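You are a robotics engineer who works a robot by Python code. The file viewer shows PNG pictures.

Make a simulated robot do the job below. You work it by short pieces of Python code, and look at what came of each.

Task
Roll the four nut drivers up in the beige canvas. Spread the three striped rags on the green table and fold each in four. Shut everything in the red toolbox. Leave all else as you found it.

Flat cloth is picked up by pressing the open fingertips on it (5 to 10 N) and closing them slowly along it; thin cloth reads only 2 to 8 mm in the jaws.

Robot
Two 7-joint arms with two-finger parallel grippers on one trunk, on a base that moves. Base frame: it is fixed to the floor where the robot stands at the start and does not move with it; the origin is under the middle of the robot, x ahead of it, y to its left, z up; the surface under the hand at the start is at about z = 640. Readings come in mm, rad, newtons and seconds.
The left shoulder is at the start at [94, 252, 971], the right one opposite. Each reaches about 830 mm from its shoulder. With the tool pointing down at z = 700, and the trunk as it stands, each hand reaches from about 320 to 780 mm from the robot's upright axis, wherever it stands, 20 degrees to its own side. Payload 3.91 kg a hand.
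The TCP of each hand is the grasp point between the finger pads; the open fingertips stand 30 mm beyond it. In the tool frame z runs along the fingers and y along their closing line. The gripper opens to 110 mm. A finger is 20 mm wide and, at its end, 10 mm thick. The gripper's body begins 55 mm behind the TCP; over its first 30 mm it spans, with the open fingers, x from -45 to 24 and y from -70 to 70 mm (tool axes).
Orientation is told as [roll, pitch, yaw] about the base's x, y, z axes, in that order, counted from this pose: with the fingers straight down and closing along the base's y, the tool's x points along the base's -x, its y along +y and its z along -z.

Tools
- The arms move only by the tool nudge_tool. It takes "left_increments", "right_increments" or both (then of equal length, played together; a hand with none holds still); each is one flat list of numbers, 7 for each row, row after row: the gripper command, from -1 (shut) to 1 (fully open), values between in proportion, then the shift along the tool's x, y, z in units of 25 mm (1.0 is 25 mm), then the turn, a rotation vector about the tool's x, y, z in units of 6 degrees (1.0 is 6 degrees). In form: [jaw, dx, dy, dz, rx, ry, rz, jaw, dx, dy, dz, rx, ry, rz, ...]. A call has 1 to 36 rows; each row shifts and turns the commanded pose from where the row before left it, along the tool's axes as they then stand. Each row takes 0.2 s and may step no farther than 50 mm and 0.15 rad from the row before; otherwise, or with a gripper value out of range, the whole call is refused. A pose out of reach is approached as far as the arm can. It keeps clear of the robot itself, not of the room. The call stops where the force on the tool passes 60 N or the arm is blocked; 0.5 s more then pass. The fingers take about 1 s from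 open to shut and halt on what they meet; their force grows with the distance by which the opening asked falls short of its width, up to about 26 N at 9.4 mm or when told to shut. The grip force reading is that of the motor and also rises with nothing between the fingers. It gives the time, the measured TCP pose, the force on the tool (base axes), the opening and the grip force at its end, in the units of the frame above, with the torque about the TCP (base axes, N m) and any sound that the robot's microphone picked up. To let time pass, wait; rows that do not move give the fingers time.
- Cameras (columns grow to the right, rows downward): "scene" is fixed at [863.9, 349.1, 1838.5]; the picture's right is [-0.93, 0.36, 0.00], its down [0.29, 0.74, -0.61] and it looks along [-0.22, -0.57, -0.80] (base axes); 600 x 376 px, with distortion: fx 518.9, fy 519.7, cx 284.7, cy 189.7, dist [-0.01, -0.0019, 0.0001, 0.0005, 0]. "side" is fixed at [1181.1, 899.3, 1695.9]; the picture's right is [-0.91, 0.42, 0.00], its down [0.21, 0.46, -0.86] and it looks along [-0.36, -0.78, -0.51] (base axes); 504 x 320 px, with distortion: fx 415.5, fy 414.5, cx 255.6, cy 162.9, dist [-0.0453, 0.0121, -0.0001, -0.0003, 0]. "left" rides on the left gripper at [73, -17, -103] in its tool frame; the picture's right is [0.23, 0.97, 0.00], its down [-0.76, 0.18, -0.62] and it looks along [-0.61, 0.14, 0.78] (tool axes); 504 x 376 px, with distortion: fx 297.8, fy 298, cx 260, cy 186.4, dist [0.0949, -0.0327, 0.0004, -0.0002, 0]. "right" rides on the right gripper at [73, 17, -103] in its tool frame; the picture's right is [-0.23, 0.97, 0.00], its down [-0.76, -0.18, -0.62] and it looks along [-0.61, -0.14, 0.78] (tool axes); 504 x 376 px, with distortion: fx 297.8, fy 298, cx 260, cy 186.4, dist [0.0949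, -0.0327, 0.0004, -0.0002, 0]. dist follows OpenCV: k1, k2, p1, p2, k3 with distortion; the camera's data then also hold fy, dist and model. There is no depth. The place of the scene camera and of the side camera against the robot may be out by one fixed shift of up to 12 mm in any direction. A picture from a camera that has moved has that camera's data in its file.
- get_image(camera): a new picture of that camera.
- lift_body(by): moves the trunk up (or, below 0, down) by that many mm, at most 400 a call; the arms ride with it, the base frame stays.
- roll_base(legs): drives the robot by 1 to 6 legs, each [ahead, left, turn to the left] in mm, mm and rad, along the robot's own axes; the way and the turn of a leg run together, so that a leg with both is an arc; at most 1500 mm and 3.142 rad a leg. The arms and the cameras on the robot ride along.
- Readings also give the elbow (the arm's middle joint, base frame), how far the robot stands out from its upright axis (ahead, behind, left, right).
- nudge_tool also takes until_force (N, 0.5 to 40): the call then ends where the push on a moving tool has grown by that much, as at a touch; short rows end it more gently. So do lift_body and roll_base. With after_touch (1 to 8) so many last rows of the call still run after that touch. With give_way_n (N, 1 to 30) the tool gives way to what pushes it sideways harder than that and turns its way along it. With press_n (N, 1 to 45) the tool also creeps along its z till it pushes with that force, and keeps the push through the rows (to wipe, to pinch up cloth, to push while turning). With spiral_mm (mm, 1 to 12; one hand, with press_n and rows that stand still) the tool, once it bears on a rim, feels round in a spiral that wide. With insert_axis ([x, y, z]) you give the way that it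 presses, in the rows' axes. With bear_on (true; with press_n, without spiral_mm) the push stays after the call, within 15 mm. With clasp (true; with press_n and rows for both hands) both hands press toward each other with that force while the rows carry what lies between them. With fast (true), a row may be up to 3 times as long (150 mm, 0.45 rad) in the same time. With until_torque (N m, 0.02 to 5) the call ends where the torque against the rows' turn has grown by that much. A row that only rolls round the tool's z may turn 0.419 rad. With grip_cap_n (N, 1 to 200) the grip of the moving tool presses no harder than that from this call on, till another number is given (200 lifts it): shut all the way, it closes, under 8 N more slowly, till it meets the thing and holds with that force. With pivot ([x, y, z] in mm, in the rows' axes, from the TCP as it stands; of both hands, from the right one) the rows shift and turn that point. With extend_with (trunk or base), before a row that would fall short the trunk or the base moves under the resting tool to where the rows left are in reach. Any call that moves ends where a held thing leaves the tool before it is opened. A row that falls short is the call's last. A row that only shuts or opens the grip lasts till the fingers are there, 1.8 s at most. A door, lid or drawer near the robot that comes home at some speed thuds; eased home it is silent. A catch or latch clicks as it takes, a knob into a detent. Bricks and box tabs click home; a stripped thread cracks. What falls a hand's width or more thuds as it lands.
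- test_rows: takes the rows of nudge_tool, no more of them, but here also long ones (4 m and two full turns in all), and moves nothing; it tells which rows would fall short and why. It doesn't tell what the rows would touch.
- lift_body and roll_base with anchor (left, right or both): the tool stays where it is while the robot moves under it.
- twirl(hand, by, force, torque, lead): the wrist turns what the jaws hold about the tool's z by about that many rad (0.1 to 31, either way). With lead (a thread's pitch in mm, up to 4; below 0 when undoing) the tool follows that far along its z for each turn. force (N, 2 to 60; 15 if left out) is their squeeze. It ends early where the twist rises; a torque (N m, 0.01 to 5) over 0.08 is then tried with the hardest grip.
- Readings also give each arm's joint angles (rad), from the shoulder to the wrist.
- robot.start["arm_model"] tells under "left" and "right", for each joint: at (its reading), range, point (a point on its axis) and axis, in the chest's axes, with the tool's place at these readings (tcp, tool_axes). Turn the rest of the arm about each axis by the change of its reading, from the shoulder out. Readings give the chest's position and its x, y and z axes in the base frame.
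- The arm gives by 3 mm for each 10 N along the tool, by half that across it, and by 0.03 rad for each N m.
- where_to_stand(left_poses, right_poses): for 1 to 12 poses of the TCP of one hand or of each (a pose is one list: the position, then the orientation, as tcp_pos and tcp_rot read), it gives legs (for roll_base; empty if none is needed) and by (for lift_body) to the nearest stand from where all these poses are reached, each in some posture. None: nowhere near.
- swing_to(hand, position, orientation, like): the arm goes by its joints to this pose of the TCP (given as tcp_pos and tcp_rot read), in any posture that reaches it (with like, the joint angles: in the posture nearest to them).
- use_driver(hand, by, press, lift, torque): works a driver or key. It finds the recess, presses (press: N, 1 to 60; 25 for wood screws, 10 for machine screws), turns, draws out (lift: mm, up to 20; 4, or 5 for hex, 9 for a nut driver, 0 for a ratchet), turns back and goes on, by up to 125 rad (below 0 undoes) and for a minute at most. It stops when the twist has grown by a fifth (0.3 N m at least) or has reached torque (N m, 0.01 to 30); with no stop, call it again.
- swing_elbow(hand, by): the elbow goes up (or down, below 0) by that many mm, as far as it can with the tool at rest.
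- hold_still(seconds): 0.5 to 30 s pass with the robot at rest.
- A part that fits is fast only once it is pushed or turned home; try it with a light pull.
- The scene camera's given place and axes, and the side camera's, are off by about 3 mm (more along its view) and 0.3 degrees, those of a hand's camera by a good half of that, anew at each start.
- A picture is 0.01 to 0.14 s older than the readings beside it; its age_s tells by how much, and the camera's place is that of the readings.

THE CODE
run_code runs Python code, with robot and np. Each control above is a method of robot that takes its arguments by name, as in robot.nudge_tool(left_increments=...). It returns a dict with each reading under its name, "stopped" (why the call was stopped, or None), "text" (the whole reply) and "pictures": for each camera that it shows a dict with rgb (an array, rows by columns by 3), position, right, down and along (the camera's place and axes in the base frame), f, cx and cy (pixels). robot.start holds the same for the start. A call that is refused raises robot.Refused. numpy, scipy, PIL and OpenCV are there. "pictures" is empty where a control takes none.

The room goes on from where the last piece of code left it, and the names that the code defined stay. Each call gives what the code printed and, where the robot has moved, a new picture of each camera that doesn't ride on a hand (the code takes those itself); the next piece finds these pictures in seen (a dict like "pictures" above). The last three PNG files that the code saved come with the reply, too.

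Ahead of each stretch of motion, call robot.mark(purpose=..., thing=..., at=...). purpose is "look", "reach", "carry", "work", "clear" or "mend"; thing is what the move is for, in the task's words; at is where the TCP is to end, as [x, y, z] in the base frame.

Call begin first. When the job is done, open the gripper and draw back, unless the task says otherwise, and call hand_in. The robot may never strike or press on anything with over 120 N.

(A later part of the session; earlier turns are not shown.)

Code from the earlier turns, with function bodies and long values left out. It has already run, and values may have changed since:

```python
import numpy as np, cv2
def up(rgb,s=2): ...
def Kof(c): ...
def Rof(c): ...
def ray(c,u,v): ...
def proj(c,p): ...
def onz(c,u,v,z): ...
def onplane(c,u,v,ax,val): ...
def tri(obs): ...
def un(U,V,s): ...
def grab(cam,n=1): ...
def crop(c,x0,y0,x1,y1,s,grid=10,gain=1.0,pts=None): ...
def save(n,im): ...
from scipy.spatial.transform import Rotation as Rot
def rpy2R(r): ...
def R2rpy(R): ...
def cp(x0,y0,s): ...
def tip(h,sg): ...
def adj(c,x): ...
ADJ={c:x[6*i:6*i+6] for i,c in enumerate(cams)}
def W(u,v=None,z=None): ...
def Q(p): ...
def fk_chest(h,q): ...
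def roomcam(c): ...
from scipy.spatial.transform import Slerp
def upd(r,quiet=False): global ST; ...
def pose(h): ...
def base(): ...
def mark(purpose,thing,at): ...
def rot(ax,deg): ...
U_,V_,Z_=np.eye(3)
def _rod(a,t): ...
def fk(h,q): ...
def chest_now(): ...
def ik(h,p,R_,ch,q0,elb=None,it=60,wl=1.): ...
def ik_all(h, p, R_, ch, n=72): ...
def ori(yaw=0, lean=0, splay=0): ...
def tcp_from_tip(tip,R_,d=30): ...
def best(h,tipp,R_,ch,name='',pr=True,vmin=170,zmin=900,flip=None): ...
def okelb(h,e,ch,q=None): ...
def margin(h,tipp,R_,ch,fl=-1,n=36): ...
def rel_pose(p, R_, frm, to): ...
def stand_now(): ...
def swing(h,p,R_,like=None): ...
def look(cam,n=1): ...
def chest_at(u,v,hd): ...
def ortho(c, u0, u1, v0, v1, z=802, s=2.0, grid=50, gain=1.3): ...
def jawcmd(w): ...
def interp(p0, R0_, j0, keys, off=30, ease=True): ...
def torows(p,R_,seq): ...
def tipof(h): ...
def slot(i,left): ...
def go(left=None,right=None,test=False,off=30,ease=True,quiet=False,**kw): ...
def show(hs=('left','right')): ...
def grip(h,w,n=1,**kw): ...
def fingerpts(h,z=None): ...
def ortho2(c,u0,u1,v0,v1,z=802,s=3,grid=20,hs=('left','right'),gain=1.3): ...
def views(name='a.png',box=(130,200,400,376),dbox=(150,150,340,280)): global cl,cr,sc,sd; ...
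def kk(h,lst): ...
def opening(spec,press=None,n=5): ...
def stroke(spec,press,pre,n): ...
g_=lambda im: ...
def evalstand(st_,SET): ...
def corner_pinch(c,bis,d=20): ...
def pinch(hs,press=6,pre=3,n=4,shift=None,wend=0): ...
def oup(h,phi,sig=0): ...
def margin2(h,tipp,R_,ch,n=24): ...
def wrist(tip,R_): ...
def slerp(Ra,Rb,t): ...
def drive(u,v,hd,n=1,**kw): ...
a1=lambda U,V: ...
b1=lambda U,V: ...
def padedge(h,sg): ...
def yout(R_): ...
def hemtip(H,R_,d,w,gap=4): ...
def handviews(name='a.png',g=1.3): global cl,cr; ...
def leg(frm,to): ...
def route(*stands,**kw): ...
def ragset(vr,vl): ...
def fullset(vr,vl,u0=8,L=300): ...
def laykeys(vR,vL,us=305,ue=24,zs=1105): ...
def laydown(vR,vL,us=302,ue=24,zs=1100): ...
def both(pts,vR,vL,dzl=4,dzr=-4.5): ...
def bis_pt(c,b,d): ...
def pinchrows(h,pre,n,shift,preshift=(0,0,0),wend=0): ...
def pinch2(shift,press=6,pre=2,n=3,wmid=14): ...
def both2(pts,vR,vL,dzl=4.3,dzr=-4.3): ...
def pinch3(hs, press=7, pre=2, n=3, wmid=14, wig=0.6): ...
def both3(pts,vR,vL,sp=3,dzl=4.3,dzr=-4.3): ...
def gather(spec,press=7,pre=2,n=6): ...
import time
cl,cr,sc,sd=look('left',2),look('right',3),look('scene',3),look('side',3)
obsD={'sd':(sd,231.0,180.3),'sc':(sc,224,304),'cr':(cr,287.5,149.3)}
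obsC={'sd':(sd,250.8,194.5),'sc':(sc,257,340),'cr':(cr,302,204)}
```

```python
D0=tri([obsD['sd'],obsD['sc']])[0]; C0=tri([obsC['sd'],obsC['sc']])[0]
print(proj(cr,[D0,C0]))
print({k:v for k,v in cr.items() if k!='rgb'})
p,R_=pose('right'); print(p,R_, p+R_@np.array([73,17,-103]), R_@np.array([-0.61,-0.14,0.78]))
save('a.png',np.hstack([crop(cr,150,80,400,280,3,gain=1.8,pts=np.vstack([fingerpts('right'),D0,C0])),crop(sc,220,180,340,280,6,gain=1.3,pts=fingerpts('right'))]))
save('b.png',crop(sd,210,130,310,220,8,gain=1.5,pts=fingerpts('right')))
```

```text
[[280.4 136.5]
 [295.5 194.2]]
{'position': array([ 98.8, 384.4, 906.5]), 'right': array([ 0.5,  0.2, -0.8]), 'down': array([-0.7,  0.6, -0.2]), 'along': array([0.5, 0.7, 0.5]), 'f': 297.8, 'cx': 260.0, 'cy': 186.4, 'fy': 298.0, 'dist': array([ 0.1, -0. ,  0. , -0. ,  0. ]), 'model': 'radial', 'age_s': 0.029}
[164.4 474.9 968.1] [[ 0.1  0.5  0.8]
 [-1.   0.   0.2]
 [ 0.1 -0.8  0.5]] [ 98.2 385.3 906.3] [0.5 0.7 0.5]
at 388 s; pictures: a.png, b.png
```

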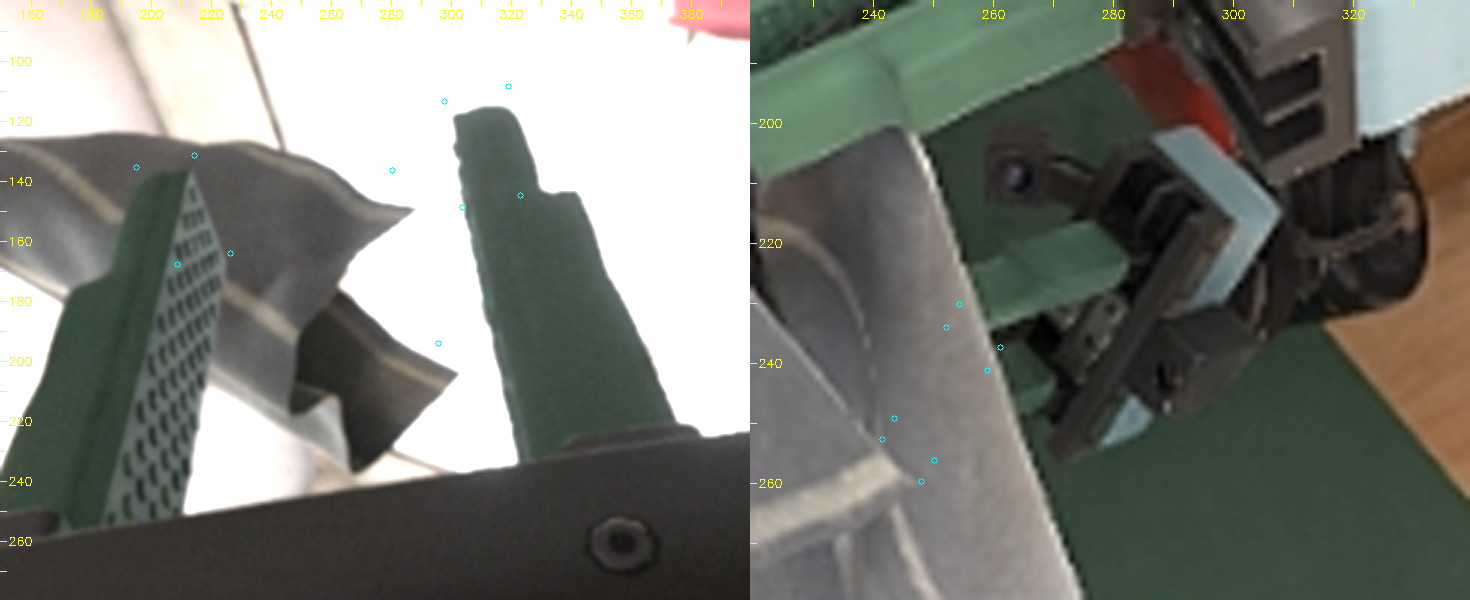

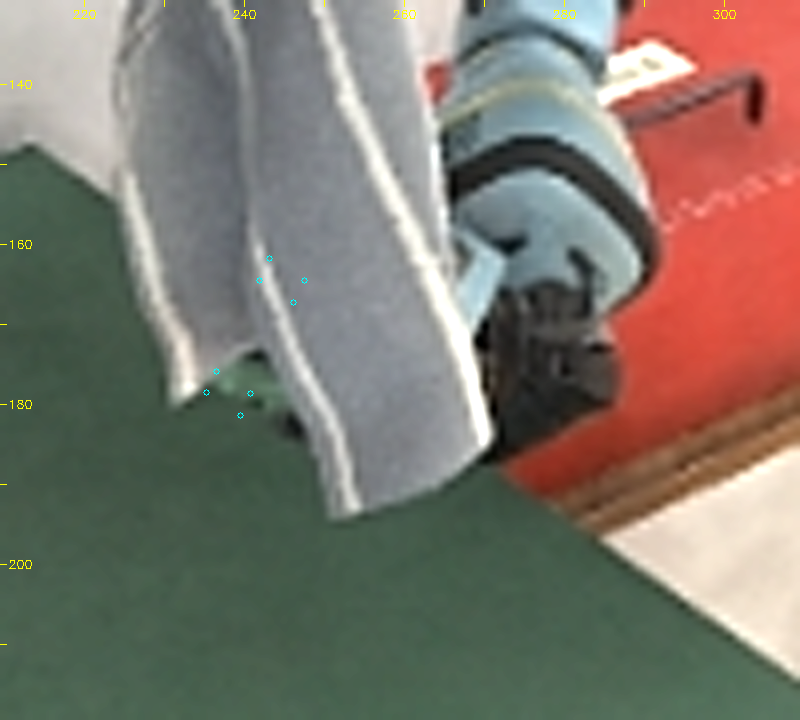

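```python
ox,oy=7,11.5
def crp(x,y): return (cr,x-ox,y-oy)
print('D',tri([(sd,231,180.3),(sc,224,304),crp(287.5,149.3)]))
print('C',tri([(sd,250.8,194.5),(sc,257,340),crp(302,204)]))
# side edge bulge, hem points
print('bulge',tri([(sd,224.3,148),(sc,200,286)]))
print('hem1',tri([(sd,241,173.5),(sc,236,296.5)]))
for px in[(268,164),(262,175),(249,191),(246,217)]:
    o,d=ray(cr,px[0]-ox,px[1]-oy)
    print(px,[ (t,(o+t*d).round(0).tolist(),proj(sd,o+t*d)[0].round(0).tolist(),proj(sc,o+t*d)[0].round(0).tolist()) for t in(290,305,320)])
for px in[(260,138),(235,127),(190,124)]:
    o,d=ray(cr,px[0]-ox,px[1]-oy)
    print(px,[ (t,(o+t*d).round(0).tolist(),proj(sd,o+t*d)[0].round(0).tolist(),proj(sc,o+t*d)[0].round(0).tolist()) for t in(335,360,385,410)])
print(robot.start['arm_model']['right'])
```

```text
D (array([ 302.9,  588.6, 1051.9]), [0.1, 1.0, 0.9])
C (array([ 289.7,  664.6, 1039.9]), [0.4, 1.2, 1.2])
bulge (array([ 334.1,  603.5, 1174.7]), [3.3, 3.3])
hem1 (array([ 281. ,  600.1, 1073.1]), [4.4, 4.4])
(268, 164) [(290, [264.0, 575.0, 1050.0], [239.0, 174.0], [241.0, 286.0]), (305, [272.0, 585.0, 1058.0], [239.0, 174.0], [239.0, 291.0]), (320, [281.0, 594.0, 1065.0], [238.0, 175.0], [237.0, 296.0])]
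(262, 175) [(290, [254.0, 581.0, 1053.0], [243.0, 173.0], [248.0, 285.0]), (305, [262.0, 591.0, 1061.0], [243.0, 173.0], [246.0, 290.0]), (320, [270.0, 601.0, 1068.0], [243.0, 174.0], [245.0, 295.0])]
(249, 191) [(290, [237.0, 588.0, 1060.0], [250.0, 170.0], [259.0, 281.0]), (305, [244.0, 599.0, 1068.0], [250.0, 170.0], [258.0, 286.0]), (320, [251.0, 609.0, 1076.0], [250.0, 170.0], [258.0, 291.0])]
(246, 217) [(290, [216.0, 603.0, 1056.0], [258.0, 171.0], [274.0, 283.0]), (305, [223.0, 615.0, 1064.0], [259.0, 172.0], [274.0, 288.0]), (320, [229.0, 626.0, 1072.0], [260.0, 172.0], [275.0, 293.0])]
(260, 138) [(335, [303.0, 581.0, 1085.0], [229.0, 169.0], [220.0, 292.0]), (360, [318.0, 596.0, 1098.0], [227.0, 169.0], [215.0, 300.0]), (385, [334.0, 610.0, 1111.0], [226.0, 169.0], [210.0, 309.0]), (410, [349.0, 625.0, 1125.0], [224.0, 169.0], [205.0, 318.0])]
(235, 127) [(335, [296.0, 565.0, 1108.0], [228.0, 159.0], [217.0, 275.0]), (360, [311.0, 578.0, 1123.0], [226.0, 158.0], [212.0, 282.0]), (385, [326.0, 592.0, 1138.0], [224.0, 157.0], [207.0, 289.0]), (410, [340.0, 605.0, 1153.0], [222.0, 156.0], [201.0, 296.0])]
(190, 124) [(335, [270.0, 548.0, 1143.0], [231.0, 143.0], [224.0, 248.0]), (360, [283.0, 560.0, 1161.0], [230.0, 141.0], [220.0, 252.0]), (385, [296.0, 572.0, 1179.0], [228.0, 138.0], [215.0, 256.0]), (410, [309.0, 584.0, 1197.0], [227.0, 135.0], [210.0, 260.0])]
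{'at': [1.18874, 2.27521, -0.35744, 2.19772, 2.21692, -1.44199, 0.27279], 'range': [[-1.15192, 2.96706], [-0.40143, 2.56563], [-2.56563, 2.56563], [0.03491, 2.51327], [-2.86234, 2.86234], [-2.00713, 2.00713], [-3.00197, 3.00197]], 'point': [[20.0, -182.0, 0.0], [20.0, -252.0, 0.0], [-40.0, -328.1, 24.1], [-162.1, -512.4, 103.4], [-84.0, -509.0, 170.2], [90.6, -454.0, 270.9], [124.1, -453.9, 227.3]], 'axis': [[0.0, -1.0, 0.0], [-0.3729, 0.0, -0.9279], [-0.6008, -0.762, 0.2414], [-0.5319, 0.6066, 0.5909], [0.8357, 0.2635, 0.4818], [0.2112, -0.9641, 0.1609], [0.6101, 0.0014, -0.7923]], 'slides': [False, False, False, False, False, False, False], 'tcp': [206.5, -453.7, 120.3], 'tool_axes': [[-0.7923, 0.0041, -0.6101], [0.0024, 1.0, 0.0036], [0.6101, 0.0014, -0.7923]]}
at 388 s; pictures: none, as the robot has not moved
```

```python
RD=ori(0,-143,0); print(RD.round(2).tolist())
tD=np.array([305,587,1081.])
pre=tD-55*RD[:,2]; print(pre)
go(right=[(8,(225,545,995),ori(40,-135,-5),40),(6,pre,RD,36)],test=True)
go(right=[(8,(225,545,995),ori(40,-135,-5),40),(6,pre,RD,36),(3,tD,RD,36)],test=True)
ch=chest_now()
for R_ in(RD,ori(0,-135,0),rot(Z_,15)@RD,rot(Z_,25)@ori(0,-135,0)):
    s=ik_all('right',tcp_from_tip(tD,R_),R_,ch,36)
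    s=sorted(s,key=lambda a:-a[1])[:4]
    print([(np.round(a[0],1).tolist(),round(a[1],2),a[2].round(0).tolist()) for a in s])
```

```text
[[0.8, 0.0, 0.6], [0.0, 1.0, 0.0], [-0.6, 0.0, 0.8]]
[ 271.9  587.  1037.1]
14 rows: every row is in reach
17 rows: every row is in reach
[([1.1, 0.0, -1.6, 1.1, -1.7, -1.5, 2.3], np.float64(0.42), [-10.0, 369.0, 1025.0]), ([1.1, 0.0, -1.6, 1.1, 1.5, 1.5, -0.9], np.float64(0.42), [-10.0, 369.0, 1025.0]), ([1.0, 0.0, -1.4, 1.1, -1.8, -1.4, 2.3], np.float64(0.41), [-25.0, 373.0, 1008.0]), ([1.0, 0.0, -1.4, 1.1, 1.3, 1.4, -0.9], np.float64(0.41), [-25.0, 373.0, 1008.0])]
[([1.1, 0.1, -1.6, 1.2, -1.5, -1.4, 2.1], np.float64(0.49), [-11.0, 344.0, 1028.0]), ([1.1, 0.1, -1.6, 1.2, 1.6, 1.4, -1.0], np.float64(0.49), [-11.0, 344.0, 1028.0]), ([1.0, 0.1, -1.5, 1.2, -1.7, -1.3, 2.1], np.float64(0.49), [-29.0, 349.0, 1007.0]), ([1.0, 0.1, -1.5, 1.2, 1.5, 1.3, -1.0], np.float64(0.49), [-29.0, 349.0, 1007.0])]
[([1.1, 0.1, -1.6, 1.1, 1.4, 1.4, -0.6], np.float64(0.5), [-10.0, 341.0, 1031.0]), ([1.0, 0.1, -1.5, 1.1, 1.2, 1.3, -0.6], np.float64(0.49), [-25.0, 345.0, 1012.0]), ([1.1, 0.1, -1.6, 1.1, -1.8, -1.4, 2.5], np.float64(0.49), [-10.0, 341.0, 1031.0]), ([1.2, 0.1, -1.8, 1.1, -1.6, -1.5, 2.5], np.float64(0.49), [5.0, 341.0, 1050.0])]
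[([1.2, 0.2, -1.6, 1.3, 1.4, 1.2, -0.6], np.float64(0.63), [-13.0, 297.0, 1043.0]), ([1.1, 0.2, -1.5, 1.3, 1.3, 1.1, -0.5], np.float64(0.63), [-31.0, 301.0, 1020.0]), ([1.3, 0.2, -1.8, 1.3, 1.6, 1.3, -0.6], np.float64(0.61), [4.0, 298.0, 1067.0]), ([1.0, 0.2, -1.3, 1.3, 1.1, 1.0, -0.5], np.float64(0.61), [-49.0, 310.0, 999.0])]
at 388 s; pictures: scene, side
```

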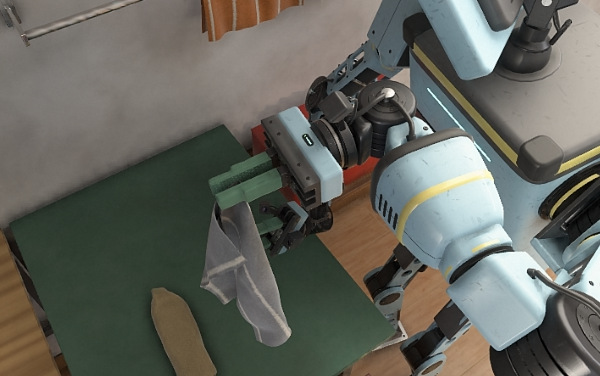

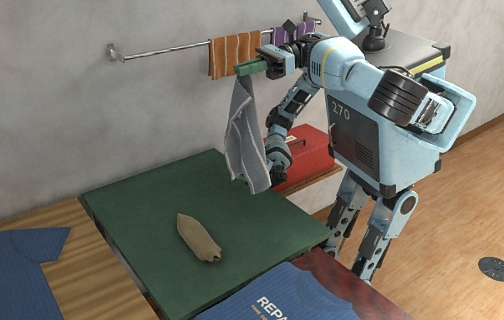

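```python
RD=ori(0,-155,0); RD=rot(Z_,6)@RD
tD=np.array([301,587,1141.]); pre=tD-52*RD[:,2]
tl=tipof('left')+[0,0,60]
L=[(8,tl,None,0),(7,tl,None,0)]
Rr=[(8,(236,540,1048),rot(Z_,10)@ori(42,-138,0),40),(7,pre,RD,36)]
r=go(left=L,right=Rr,test=True)
print(wrist(Rr[0][1],Rr[0][2]),wrist(pre,RD))
if 'every row' in r['text'] and 'short' not in r['text']:
    mark('reach','grey striped rag',pre-30*RD[:,2])
    go(left=L,right=Rr)
    time.sleep(1.0)
    cr,sc,sd=look('right',2),look('scene',2),look('side',2)
    save('a.png',np.hstack([crop(cr,150,60,380,270,3,gain=1.6,pts=fingerpts('right')),crop(sd,205,120,275,210,7,gain=1.4,pts=fingerpts('right'))]))
    save('b.png',crop(sc,170,230,290,350,7,gain=1.4,pts=fingerpts('right')))
```

```text
15 rows: every row is in reach
[ 91.  514.4 884.5] [186.7 575.  894.5]
t 391.5 stopped: None | base [-235.1  645.4] -11.4
  left tip [ 299.5  619.4 1445.4] z [0.99, -0.14, -0.08] F [-6.2 -6.7  1.5] w 11.4 g 25.7 elb [ 115.  952. 1403.] q [2.3, 0.4, -1.4, 1.9, 0.7, -1.6, -1.7]
  right tip [ 279.1  585.3 1093.5] z [0.42, 0.05, 0.91] F [ 1.6 -2.8 -0.5] w 35.5 g 0.0 elb [ -29.  383. 1003.] q [1.0, -0.0, -1.4, 1.0, -2.1, -1.5, 2.5]
  >> stops so far: 1, the hardest at 111 N
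    left None tip [ 299.5  619.4 1445.4] miss [ 0.6  0.7 -0.7] 0.1
    right None tip [ 279.1  585.3 1093.5] miss [-0.   0.6 -0.4] 0.2
at 392 s; pictures: scene, side, a.png, b.png
```

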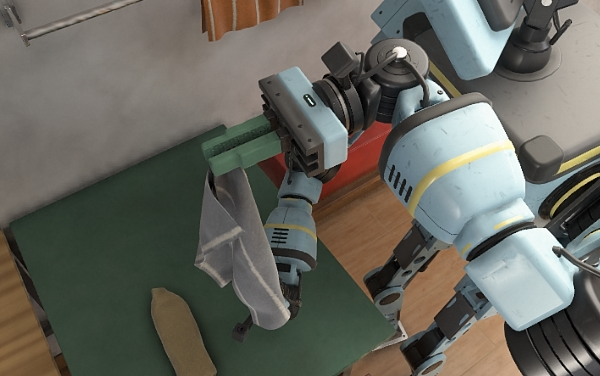

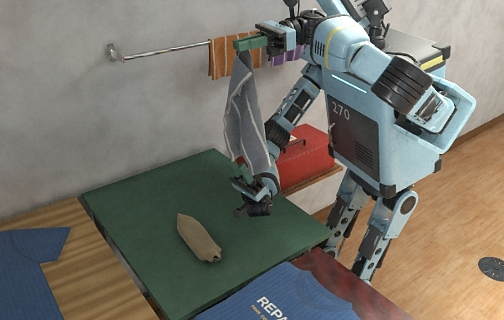

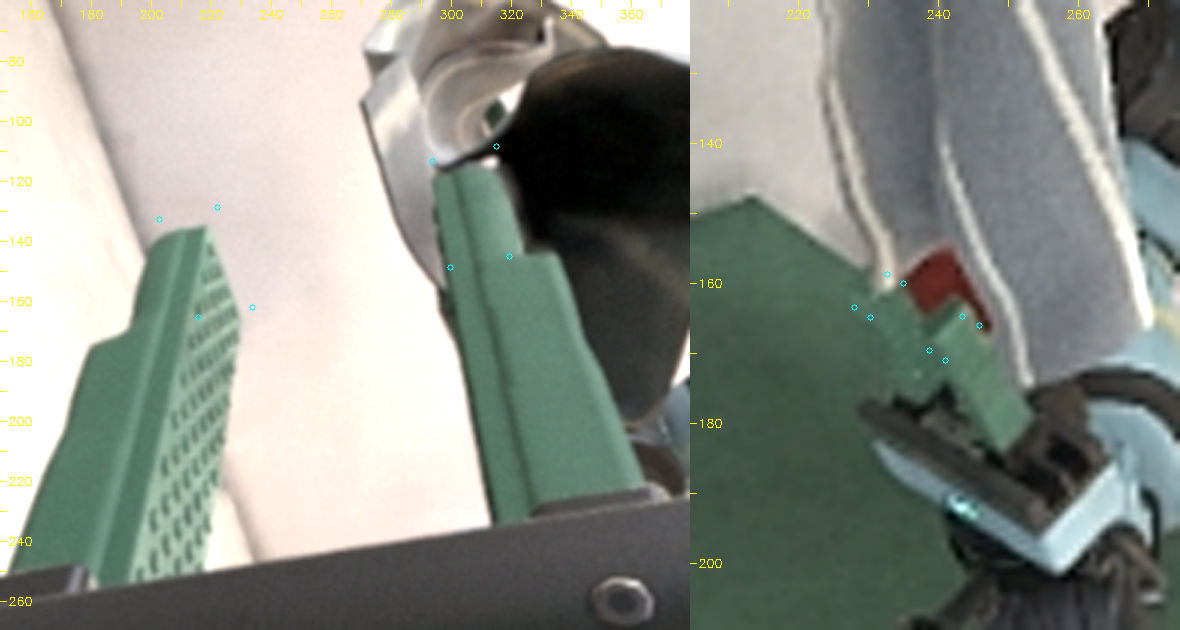

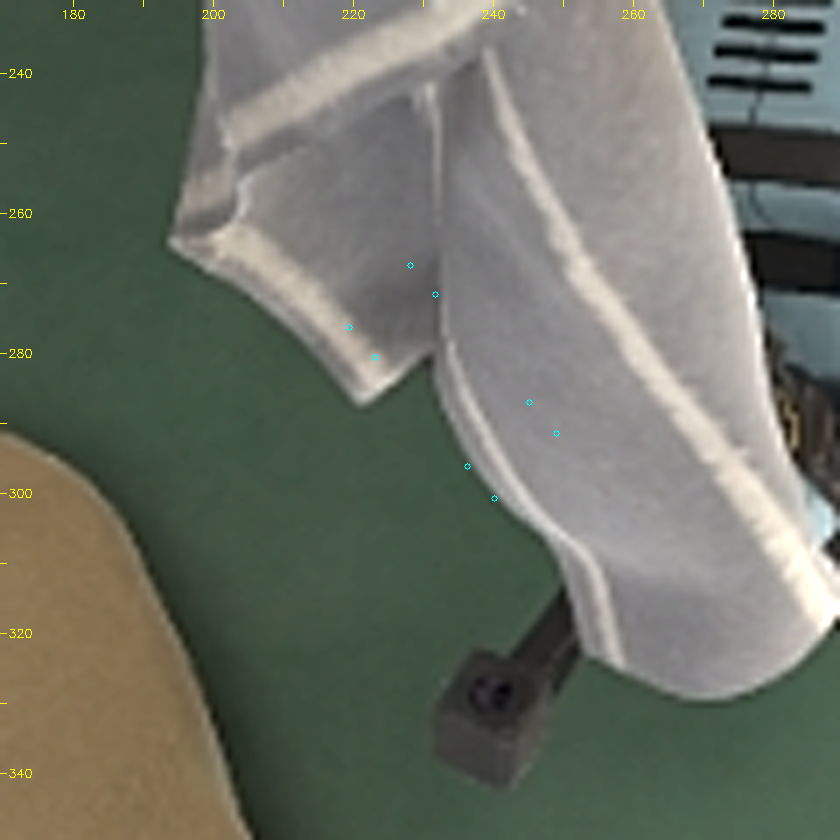

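```python
Dn=tri([(sc,221.3,287.5),(sd,231.3,162)]);print(Dn)
print(proj(cr,Dn[0]))
save('a.png',crop(cr,150,0,440,270,4,gain=1.3,pts=np.vstack([fingerpts('right'),Dn[0]])))
```

```text
(array([ 301.8,  590.2, 1113.2]), [0.9, 0.9])
[[260.8  92.9]]
at 392 s; pictures: a.png
```

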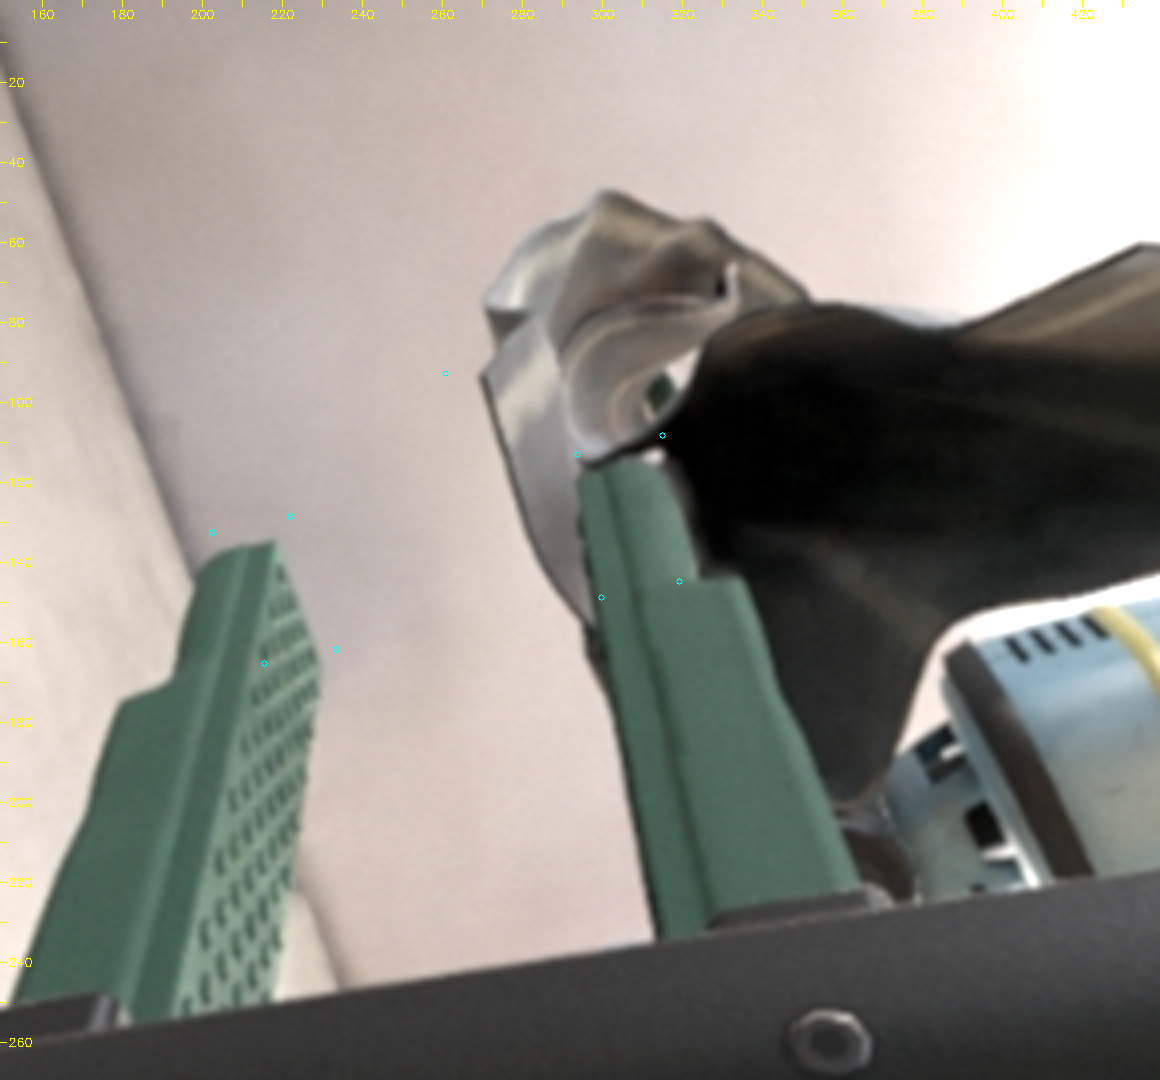

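```python
p,R_=pose('right'); t0=tipof('right')
t1=t0+R_@np.array([4,5,20.]); t2=t0+R_@np.array([4,5,52.])
mark('reach','grey striped rag',t2-30*R_[:,2])
go(right=[(2,t1,None,34),(3,t2,None,26)])
cr,sc,sd=look('right',2),look('scene',2),look('side',2)
save('a.png',np.hstack([crop(cr,150,40,380,250,3,gain=1.6),crop(sd,205,110,275,200,7,gain=1.4)]))
```

```text
t 393.2 stopped: None | base [-235.1  645.4] -11.4
  right tip [ 304.5  592.8 1139.2] z [0.42, 0.05, 0.91] F [ 1.5 -2.9 -0.3] w 25.4 g 0.0 elb [ -11.  386. 1022.] q [1.1, -0.0, -1.3, 1.0, -2.0, -1.4, 2.5]
  >> stops so far: 1, the hardest at 111 N
    right None tip [ 304.5  592.8 1139.2] miss [ 0.4 -0.4  0.3] 0.3
at 393 s; pictures: scene, side, a.png
```

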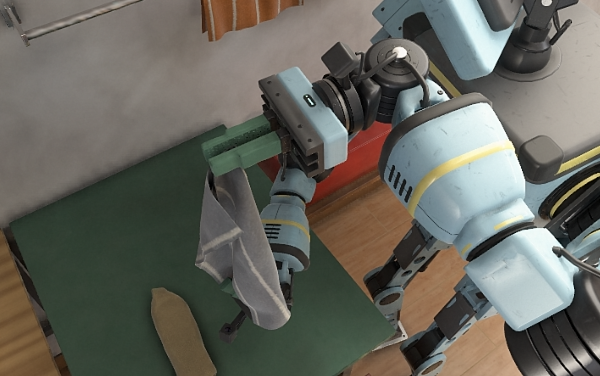

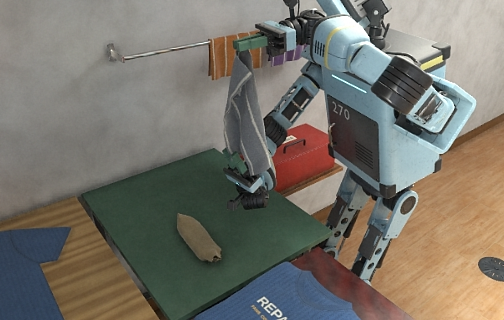

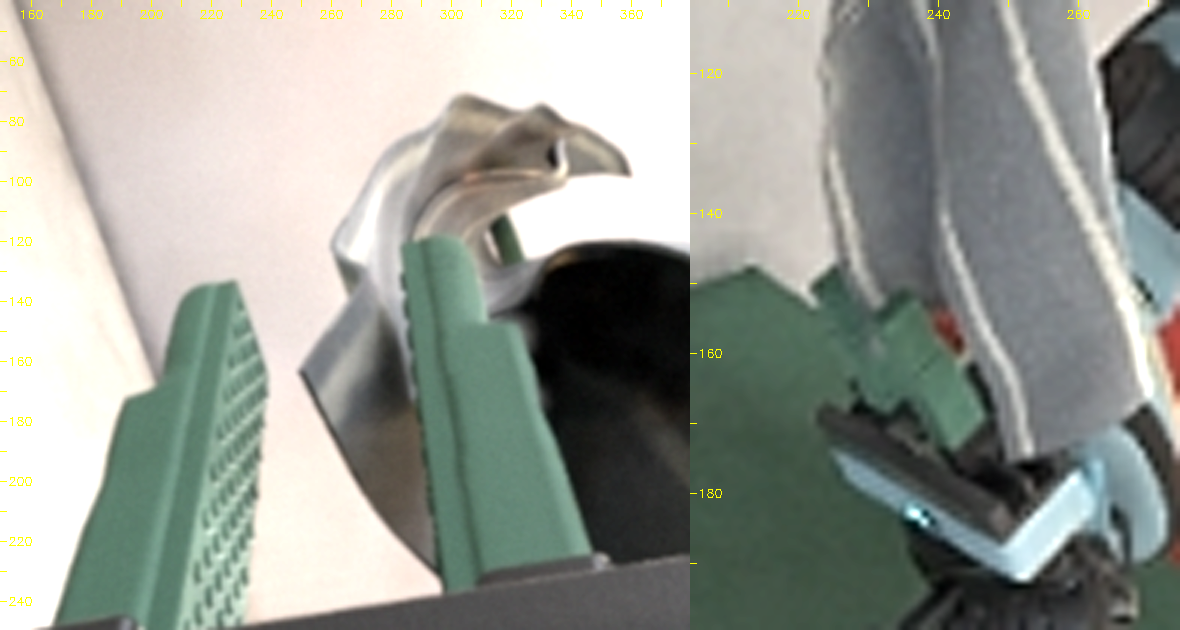

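```python
mark('reach','grey striped rag',pose('right')[0])
grip('right',0,1)
cr,sd=look('right',2),look('side',2)
save('a.png',np.hstack([crop(cr,150,40,380,250,3,gain=1.6),crop(sd,205,110,275,200,7,gain=1.4)]))
Rr=[(7,(300,510,1175),ori(40,-125,0),0),(7,(305,470,1260),ori(80,-98,0),0),(5,(310,480,1335),ori(90,-88,0),0)]
L=[(7,(300,665,1410),ori(-175,-85,8),0),(7,(295,735,1335),ori(-150,-85,12),0),(5,(285,745,1235),ori(-125,-85,15),0)]
for a,b in zip(L,Rr): print(np.linalg.norm(np.array(a[1])-b[1]))
print(np.linalg.norm(tipof('left')-tipof('right')))
r=go(left=L,right=Rr,test=True)
```

```text
t 394.1 stopped: None | base [-235.1  645.4] -11.4
  right tip [ 304.5  592.8 1139.3] z [0.42, 0.05, 0.91] F [ 1.6 -3.  -0.4] w 1.9 g 26.4 elb [ -11.  386. 1022.] q [1.1, -0.0, -1.3, 1.0, -2.0, -1.4, 2.5]
  >> stops so far: 1, the hardest at 111 N
281.51376520518494
275.5902755904134
284.3413441622586
307.43334270729986
19 rows: every row is in reach
at 395 s; pictures: scene, side, a.png
```

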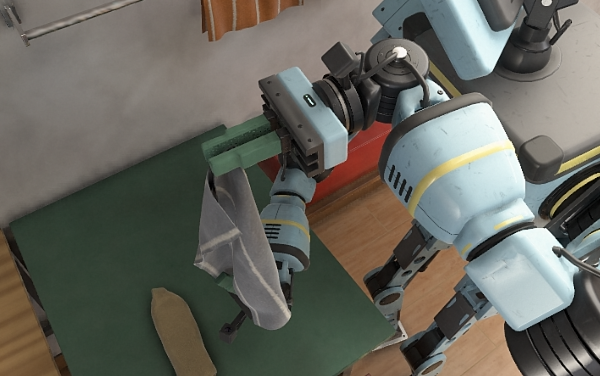

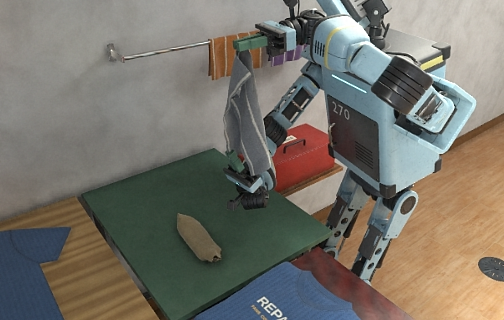

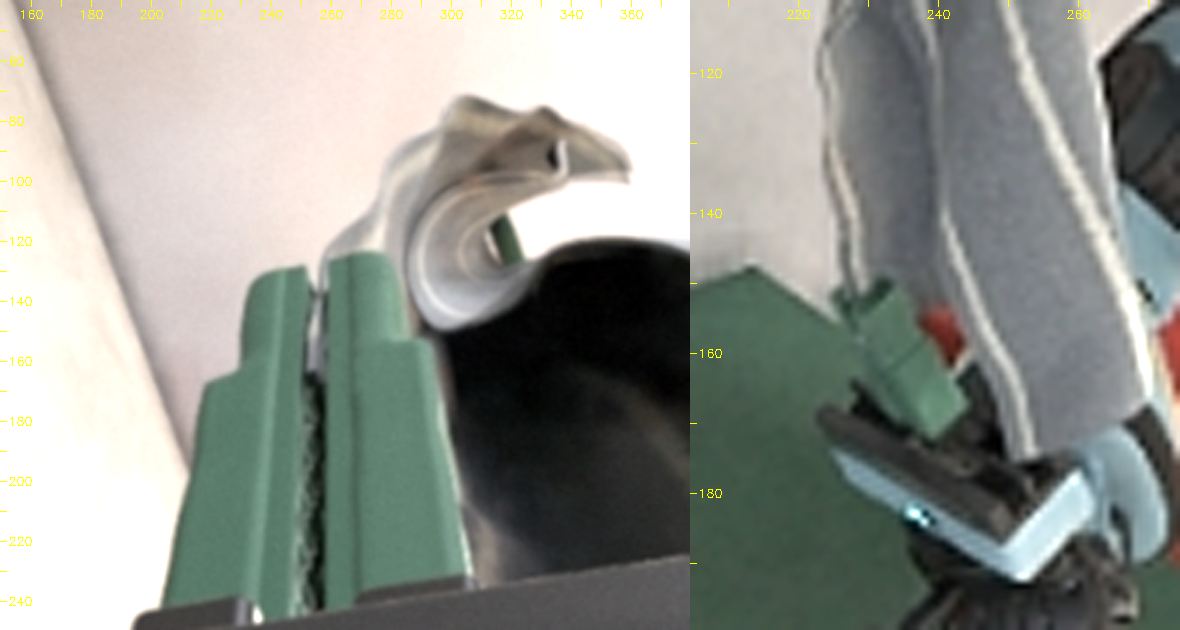

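```python
Rr=[(7,(300,510,1175),ori(40,-125,0),0),(7,(305,470,1260),ori(80,-98,0),0),(5,(310,490,1330),ori(90,-88,0),0),(4,(312,510,1340),ori(90,-88,0),0),(4,(312,515,1340),ori(90,-88,0),0)]
L=[(7,(300,665,1410),ori(-175,-85,8),0),(7,(295,735,1335),ori(-155,-85,10),0),(5,(285,725,1215),ori(-135,-85,12),0),(4,(275,690,1135),ori(-115,-85,12),8),(4,(225,715,1110),ori(-95,-85,12),44)]
for a,b in zip(L,Rr): print(np.linalg.norm(np.array(a[1])-b[1]))
r=go(left=L,right=Rr,test=True)
if r['text'].count('every row')>=1 and 'short' not in r['text']:
    mark('work','grey striped rag',(282,515,1340))
    go(left=L,right=Rr)
    time.sleep(1.0)
    cl,cr,sc,sd=look('left',2),look('right',2),look('scene',2),look('side',2)
    save('a.png',np.hstack([crop(sc,140,130,300,350,4,gain=1.3),crop(sd,180,40,300,260,4,gain=1.3)]))
    save('b.png',np.hstack([crop(cl,0,0,504,300,1.6,gain=1.3,grid=20),crop(cr,0,0,504,300,1.6,gain=1.3,grid=20)]))
```

```text
281.51376520518494
275.5902755904134
262.82123201902846
275.3071012524014
316.9684526889072
27 rows: left hand would fall short: row 26, 27 (row 26: joint 4 at its end (1 is at the shoulder); short by 4.0 mm and 0.017 rad; the last pose is in reach with the trunk moved by -350.0 mm; with extend_with the robot looks for a place from which the rows are in reach)
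at 395 s; pictures: scene, side
```

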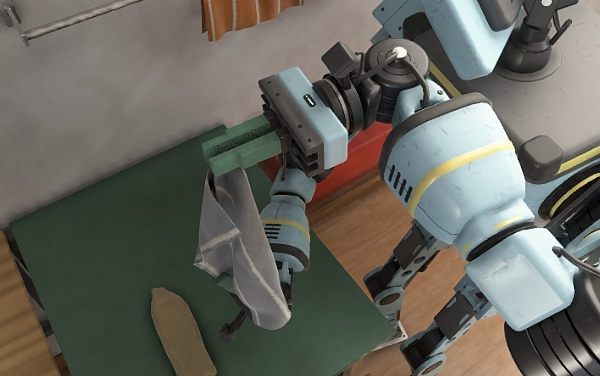

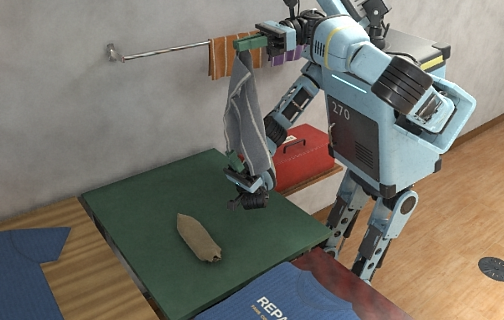

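```python
Rr=[(7,(315,510,1175),ori(40,-125,0),0),(7,(340,470,1260),ori(80,-98,0),0),(5,(360,490,1330),ori(90,-88,0),0),(4,(368,510,1340),ori(90,-88,0),0),(4,(370,515,1340),ori(90,-88,0),0)]
L=[(7,(315,665,1410),ori(-175,-85,8),0),(7,(330,735,1335),ori(-155,-85,10),0),(5,(335,725,1215),ori(-135,-85,12),0),(4,(335,690,1135),ori(-115,-85,14),8),(4,(280,705,1095),ori(-95,-85,18),44)]
for a,b in zip(L,Rr): print(np.linalg.norm(np.array(a[1])-b[1]))
r=go(left=L,right=Rr,test=True)
def ok(r): return 'every row' in r['text'] and 'short' not in r['text']
if ok(r):
    mark('work','grey striped rag',(340,515,1340))
    go(left=L,right=Rr)
    time.sleep(1.0)
    cl,cr,sc,sd=look('left',2),look('right',2),look('scene',2),look('side',2)
    save('a.png',np.hstack([crop(sc,110,130,270,350,4,gain=1.3),crop(sd,160,40,280,260,4,gain=1.3)]))
    save('b.png',np.hstack([crop(cl,0,0,504,300,1.6,gain=1.3,grid=20),crop(cr,0,0,504,300,1.6,gain=1.3,grid=20)]))
```

```text
281.51376520518494
275.5902755904134
262.82123201902846
274.79810770818636
322.8389691471586
27 rows: every row is in reach
t 400.7 stopped: None | base [-235.1  645.4] -11.4
  left tip [ 279.3  704.8 1095.4] z [0.95, -0.31, -0.09] F [-3.  -2.7  0.3] w 43.5 g 0.1 elb [  81. 1082. 1123.] q [1.3, 0.9, -1.5, 2.4, -0.4, -1.4, -0.1]
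  right tip [ 370.3  515.1 1339.5] z [1.0, 0.0, -0.04] F [ 1.4 -1.5 -1.4] w 1.9 g 26.2 elb [  41.  266. 1201.] q [1.6, 0.3, -1.0, 1.8, 0.1, -1.3, -0.5]
  >> stops so far: 1, the hardest at 111 N
    left None tip [ 279.3  704.8 1095.4] miss [-0.7 -0.2  0.5] 0.3
    right None tip [ 370.3  515.1 1339.5] miss [ 0.3  0.  -0.4] 0.4
at 403 s; pictures: scene, side, a.png, b.png
```

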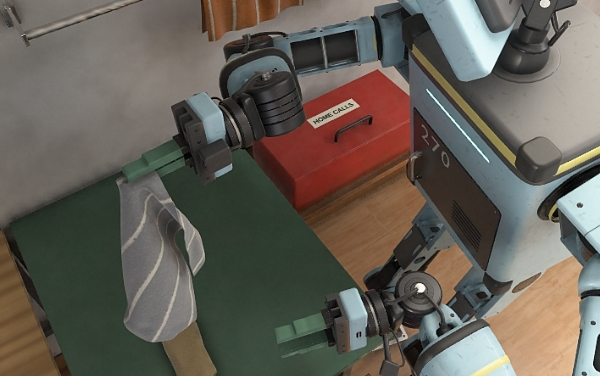

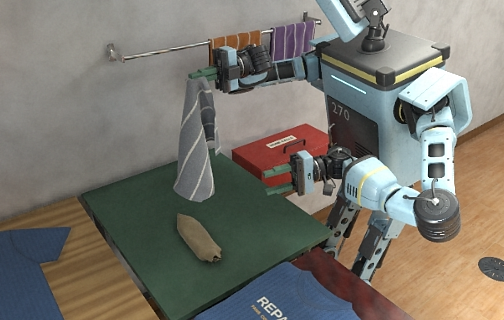

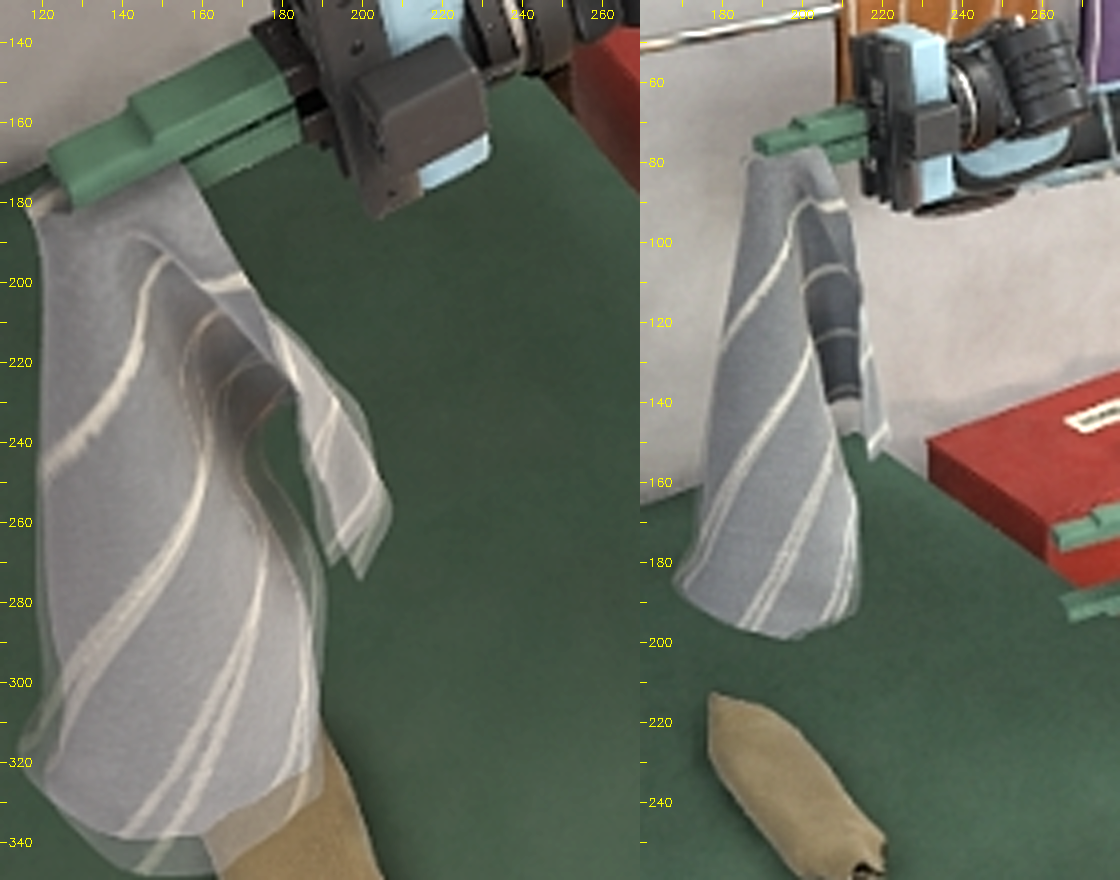

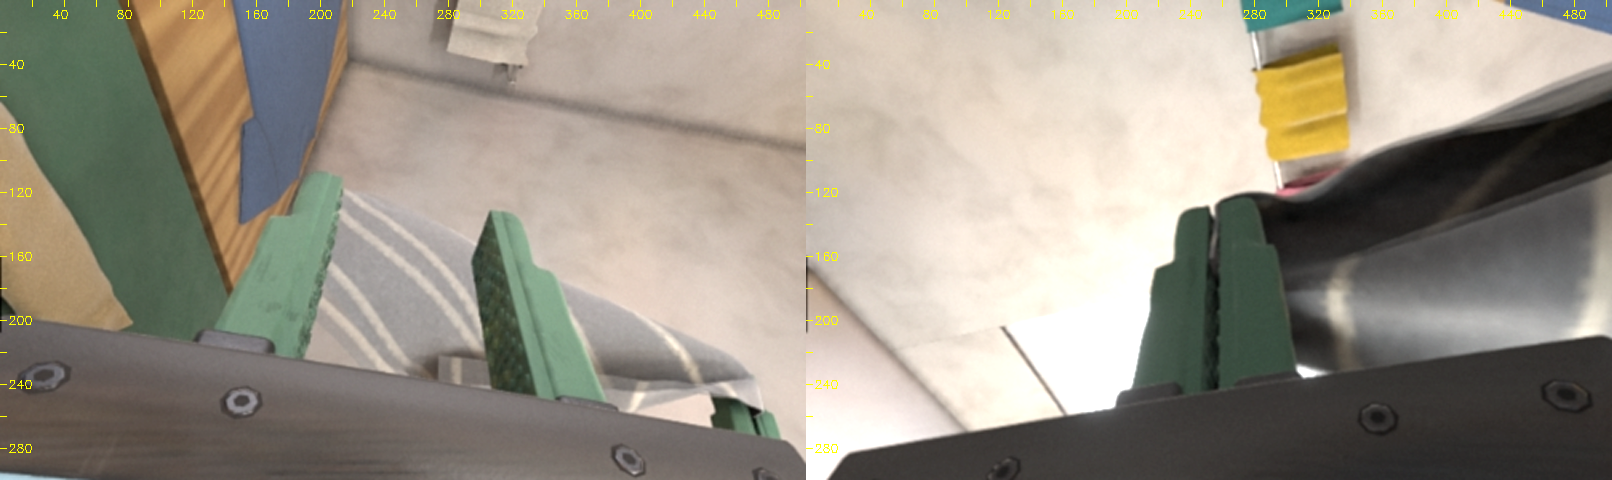

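```python
time.sleep(1.5)
cl,cr,sc,sd=look('left',1),look('right',1),look('scene',1),look('side',1)
save('a.png',np.hstack([crop(sc,140,170,230,290,8,gain=1.3),crop(sd,185,70,245,166,10,gain=1.3)]))
save('b.png',np.hstack([crop(cl,200,150,480,290,3,gain=1.1,grid=20),crop(cr,250,0,504,280,1.5,gain=1.6,grid=20)]))
```

```text
at 407 s; pictures: a.png, b.png
```

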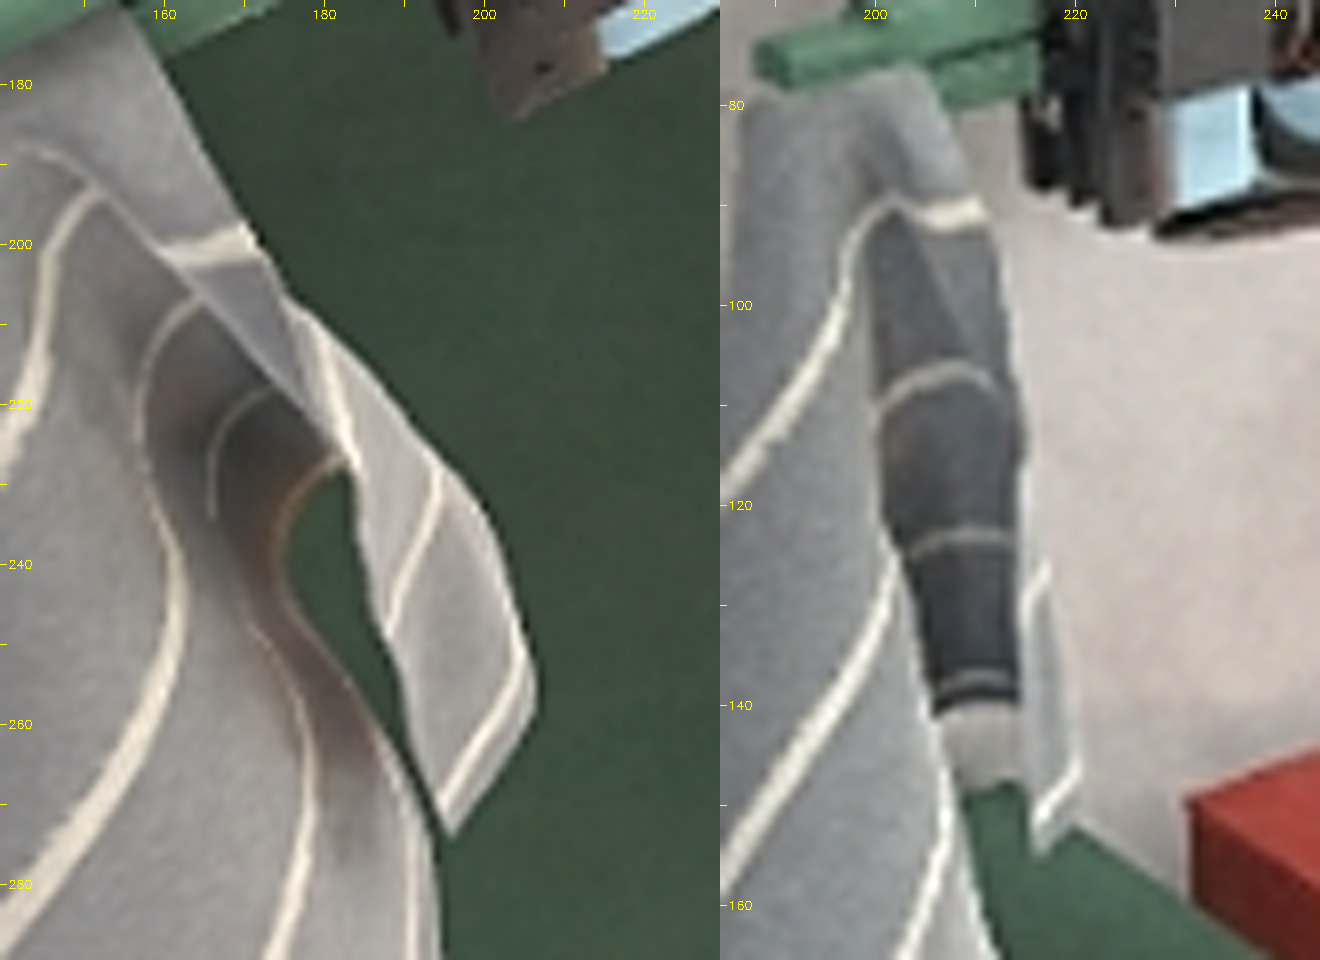

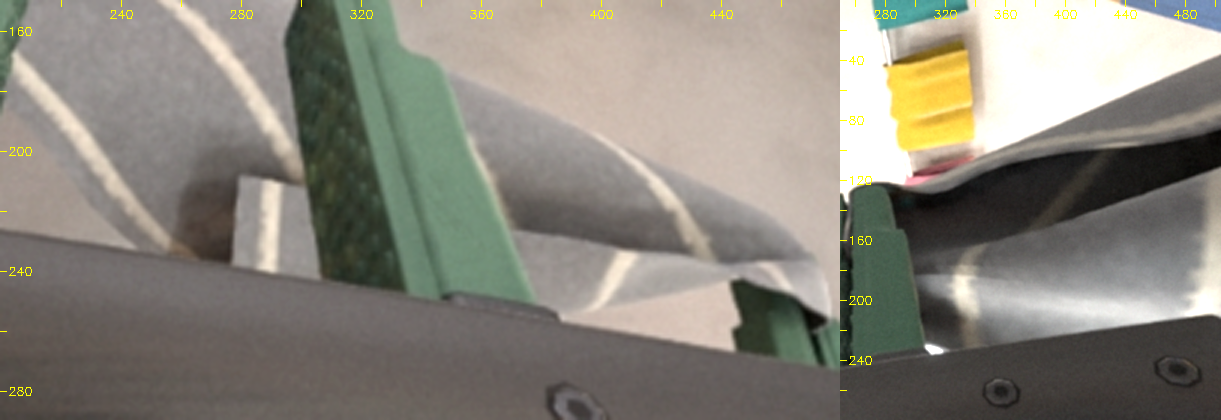

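```python
print('C',tri([(sc,195.8,274.3),(sd,216.3,155)]),tri([(sc,195.8,274.3),(sd,216.3,155),(cl,279,208)]))
C=tri([(sc,195.8,274.3),(sd,216.3,155)])[0]; print(proj(cl,C))
print('side',tri([(sc,206.5,257.5),(sd,220.8,147)]))
print('hem s4',tri([(sc,188,249.5),(sd,215,134)]))
print('s4 ridge',tri([(sc,194.3,227.5),(sd,217.3,126)]))
print('hem s3',tri([(sc,184,228),(sd,214.5,114)]))
print('inner',tri([(sc,182,227),(sd,213,140)]))
print('main edge',tri([(sc,192,270),(sd,207,150)]))
for px in[(279,208),(277,238)]:
    o,d=ray(cl,*px); print(px,[ (t,(o+t*d).round(0).tolist(),proj(sd,o+t*d)[0].round(0).tolist(),proj(sc,o+t*d)[0].round(0).tolist()) for t in(300,315,330,345)])
```

```text
C (array([ 326.6,  555.6, 1128.2]), [0.1, 0.1]) (array([ 327.6,  556.3, 1128. ]), [1.2, 0.8, 2.0])
[[279.8 211. ]]
side (array([ 301.9,  544.4, 1140. ]), [1.7, 1.7])
hem s4 (array([ 324.5,  548.9, 1190.5]), [1.2, 1.2])
s4 ridge (array([ 300.8,  525.2, 1198.4]), [0.9, 0.9])
hem s3 (array([ 323. ,  551.4, 1249.9]), [0.1, 0.1])
inner (array([ 300. ,  480.9, 1138.7]), [9.4, 9.4])
main edge (array([ 337.4,  545.1, 1140.7]), [10.6, 10.6])
(279, 208) [(300, [327.0, 560.0, 1127.0], [217.0, 156.0], [197.0, 277.0]), (315, [335.0, 547.0, 1128.0], [212.0, 155.0], [188.0, 273.0]), (330, [343.0, 534.0, 1130.0], [207.0, 153.0], [180.0, 269.0]), (345, [350.0, 521.0, 1132.0], [203.0, 152.0], [172.0, 264.0])]
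(277, 238) [(300, [301.0, 546.0, 1130.0], [222.0, 151.0], [207.0, 261.0]), (315, [307.0, 533.0, 1131.0], [218.0, 149.0], [200.0, 257.0]), (330, [314.0, 519.0, 1133.0], [213.0, 147.0], [192.0, 252.0]), (345, [320.0, 506.0, 1135.0], [209.0, 145.0], [184.0, 247.0])]
at 407 s; pictures: none, as the robot has not moved
```

```python
def hor(az,pitch=0,x_down=True):
    # fingers along azimuth az (deg from +u toward +v), pitched up; camera below
    return rot(Z_,az)@ori(0,-90-pitch,0)
ang=30; piv=np.array([360,528,0.]); Rz=rot(Z_,ang)
tr=piv+Rz@(tipof('right')-piv); RR=Rz@pose('right')[1]
C1=piv+Rz@(C-piv); az=-122+ang
RC=hor(az,8); print(tr,C1,RC.round(2).tolist())
tC=C1+22*RC[:,2]-10*RC[:,0]-9*RC[:,1]; pre=tC-62*RC[:,2]; print(tC,pre,wrist(pre,RC))
R0l=pose('left')[1]
Rm=Slerp([0,1],Rot.from_matrix([R0l,RC]))(0.55).as_matrix()
L=[(8,(300,650,1115),Rm,38),(8,pre,RC,30)]
Rr=[(8,piv+rot(Z_,22)@(tipof('right')-piv),rot(Z_,22)@pose('right')[1],0),(8,tr,RR,0)]
r=go(left=L,right=Rr,test=True)
r=go(left=L+[(3,tC,RC,30)],right=Rr+[(3,tr,RR,0)],test=True)
s=sorted(ik_all('left',tcp_from_tip(tC,RC),RC,chest_now(),36),key=lambda a:-a[1])[:4]
print([(np.round(a[0],1).tolist(),round(a[1],2),a[2].round(0).tolist()) for a in s])
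```

```text
[ 375.4  522.  1339.5] [ 317.3  535.2 1128.2] [[-0.0, 1.0, -0.03], [-0.14, -0.03, -0.99], [-0.99, 0.0, 0.14]]
[ 307.6  515.1 1141.2] [ 309.7  576.5 1132.5] [ 317.3  794.2 1101.9]
16 rows: every row is in reach
19 rows: every row is in reach
[([1.5, 0.6, -1.5, 1.4, 0.2, 0.6, 1.1], np.float64(0.97), [143.0, 985.0, 1155.0]), ([1.4, 0.6, -1.3, 1.4, -0.1, 0.6, 1.3], np.float64(0.95), [133.0, 982.0, 1124.0]), ([1.3, 0.5, -1.1, 1.4, -0.4, 0.6, 1.5], np.float64(0.91), [123.0, 974.0, 1094.0]), ([1.2, 0.5, -0.9, 1.4, -0.6, 0.7, 1.7], np.float64(0.86), [112.0, 961.0, 1067.0])]
at 407 s; pictures: scene, side
```

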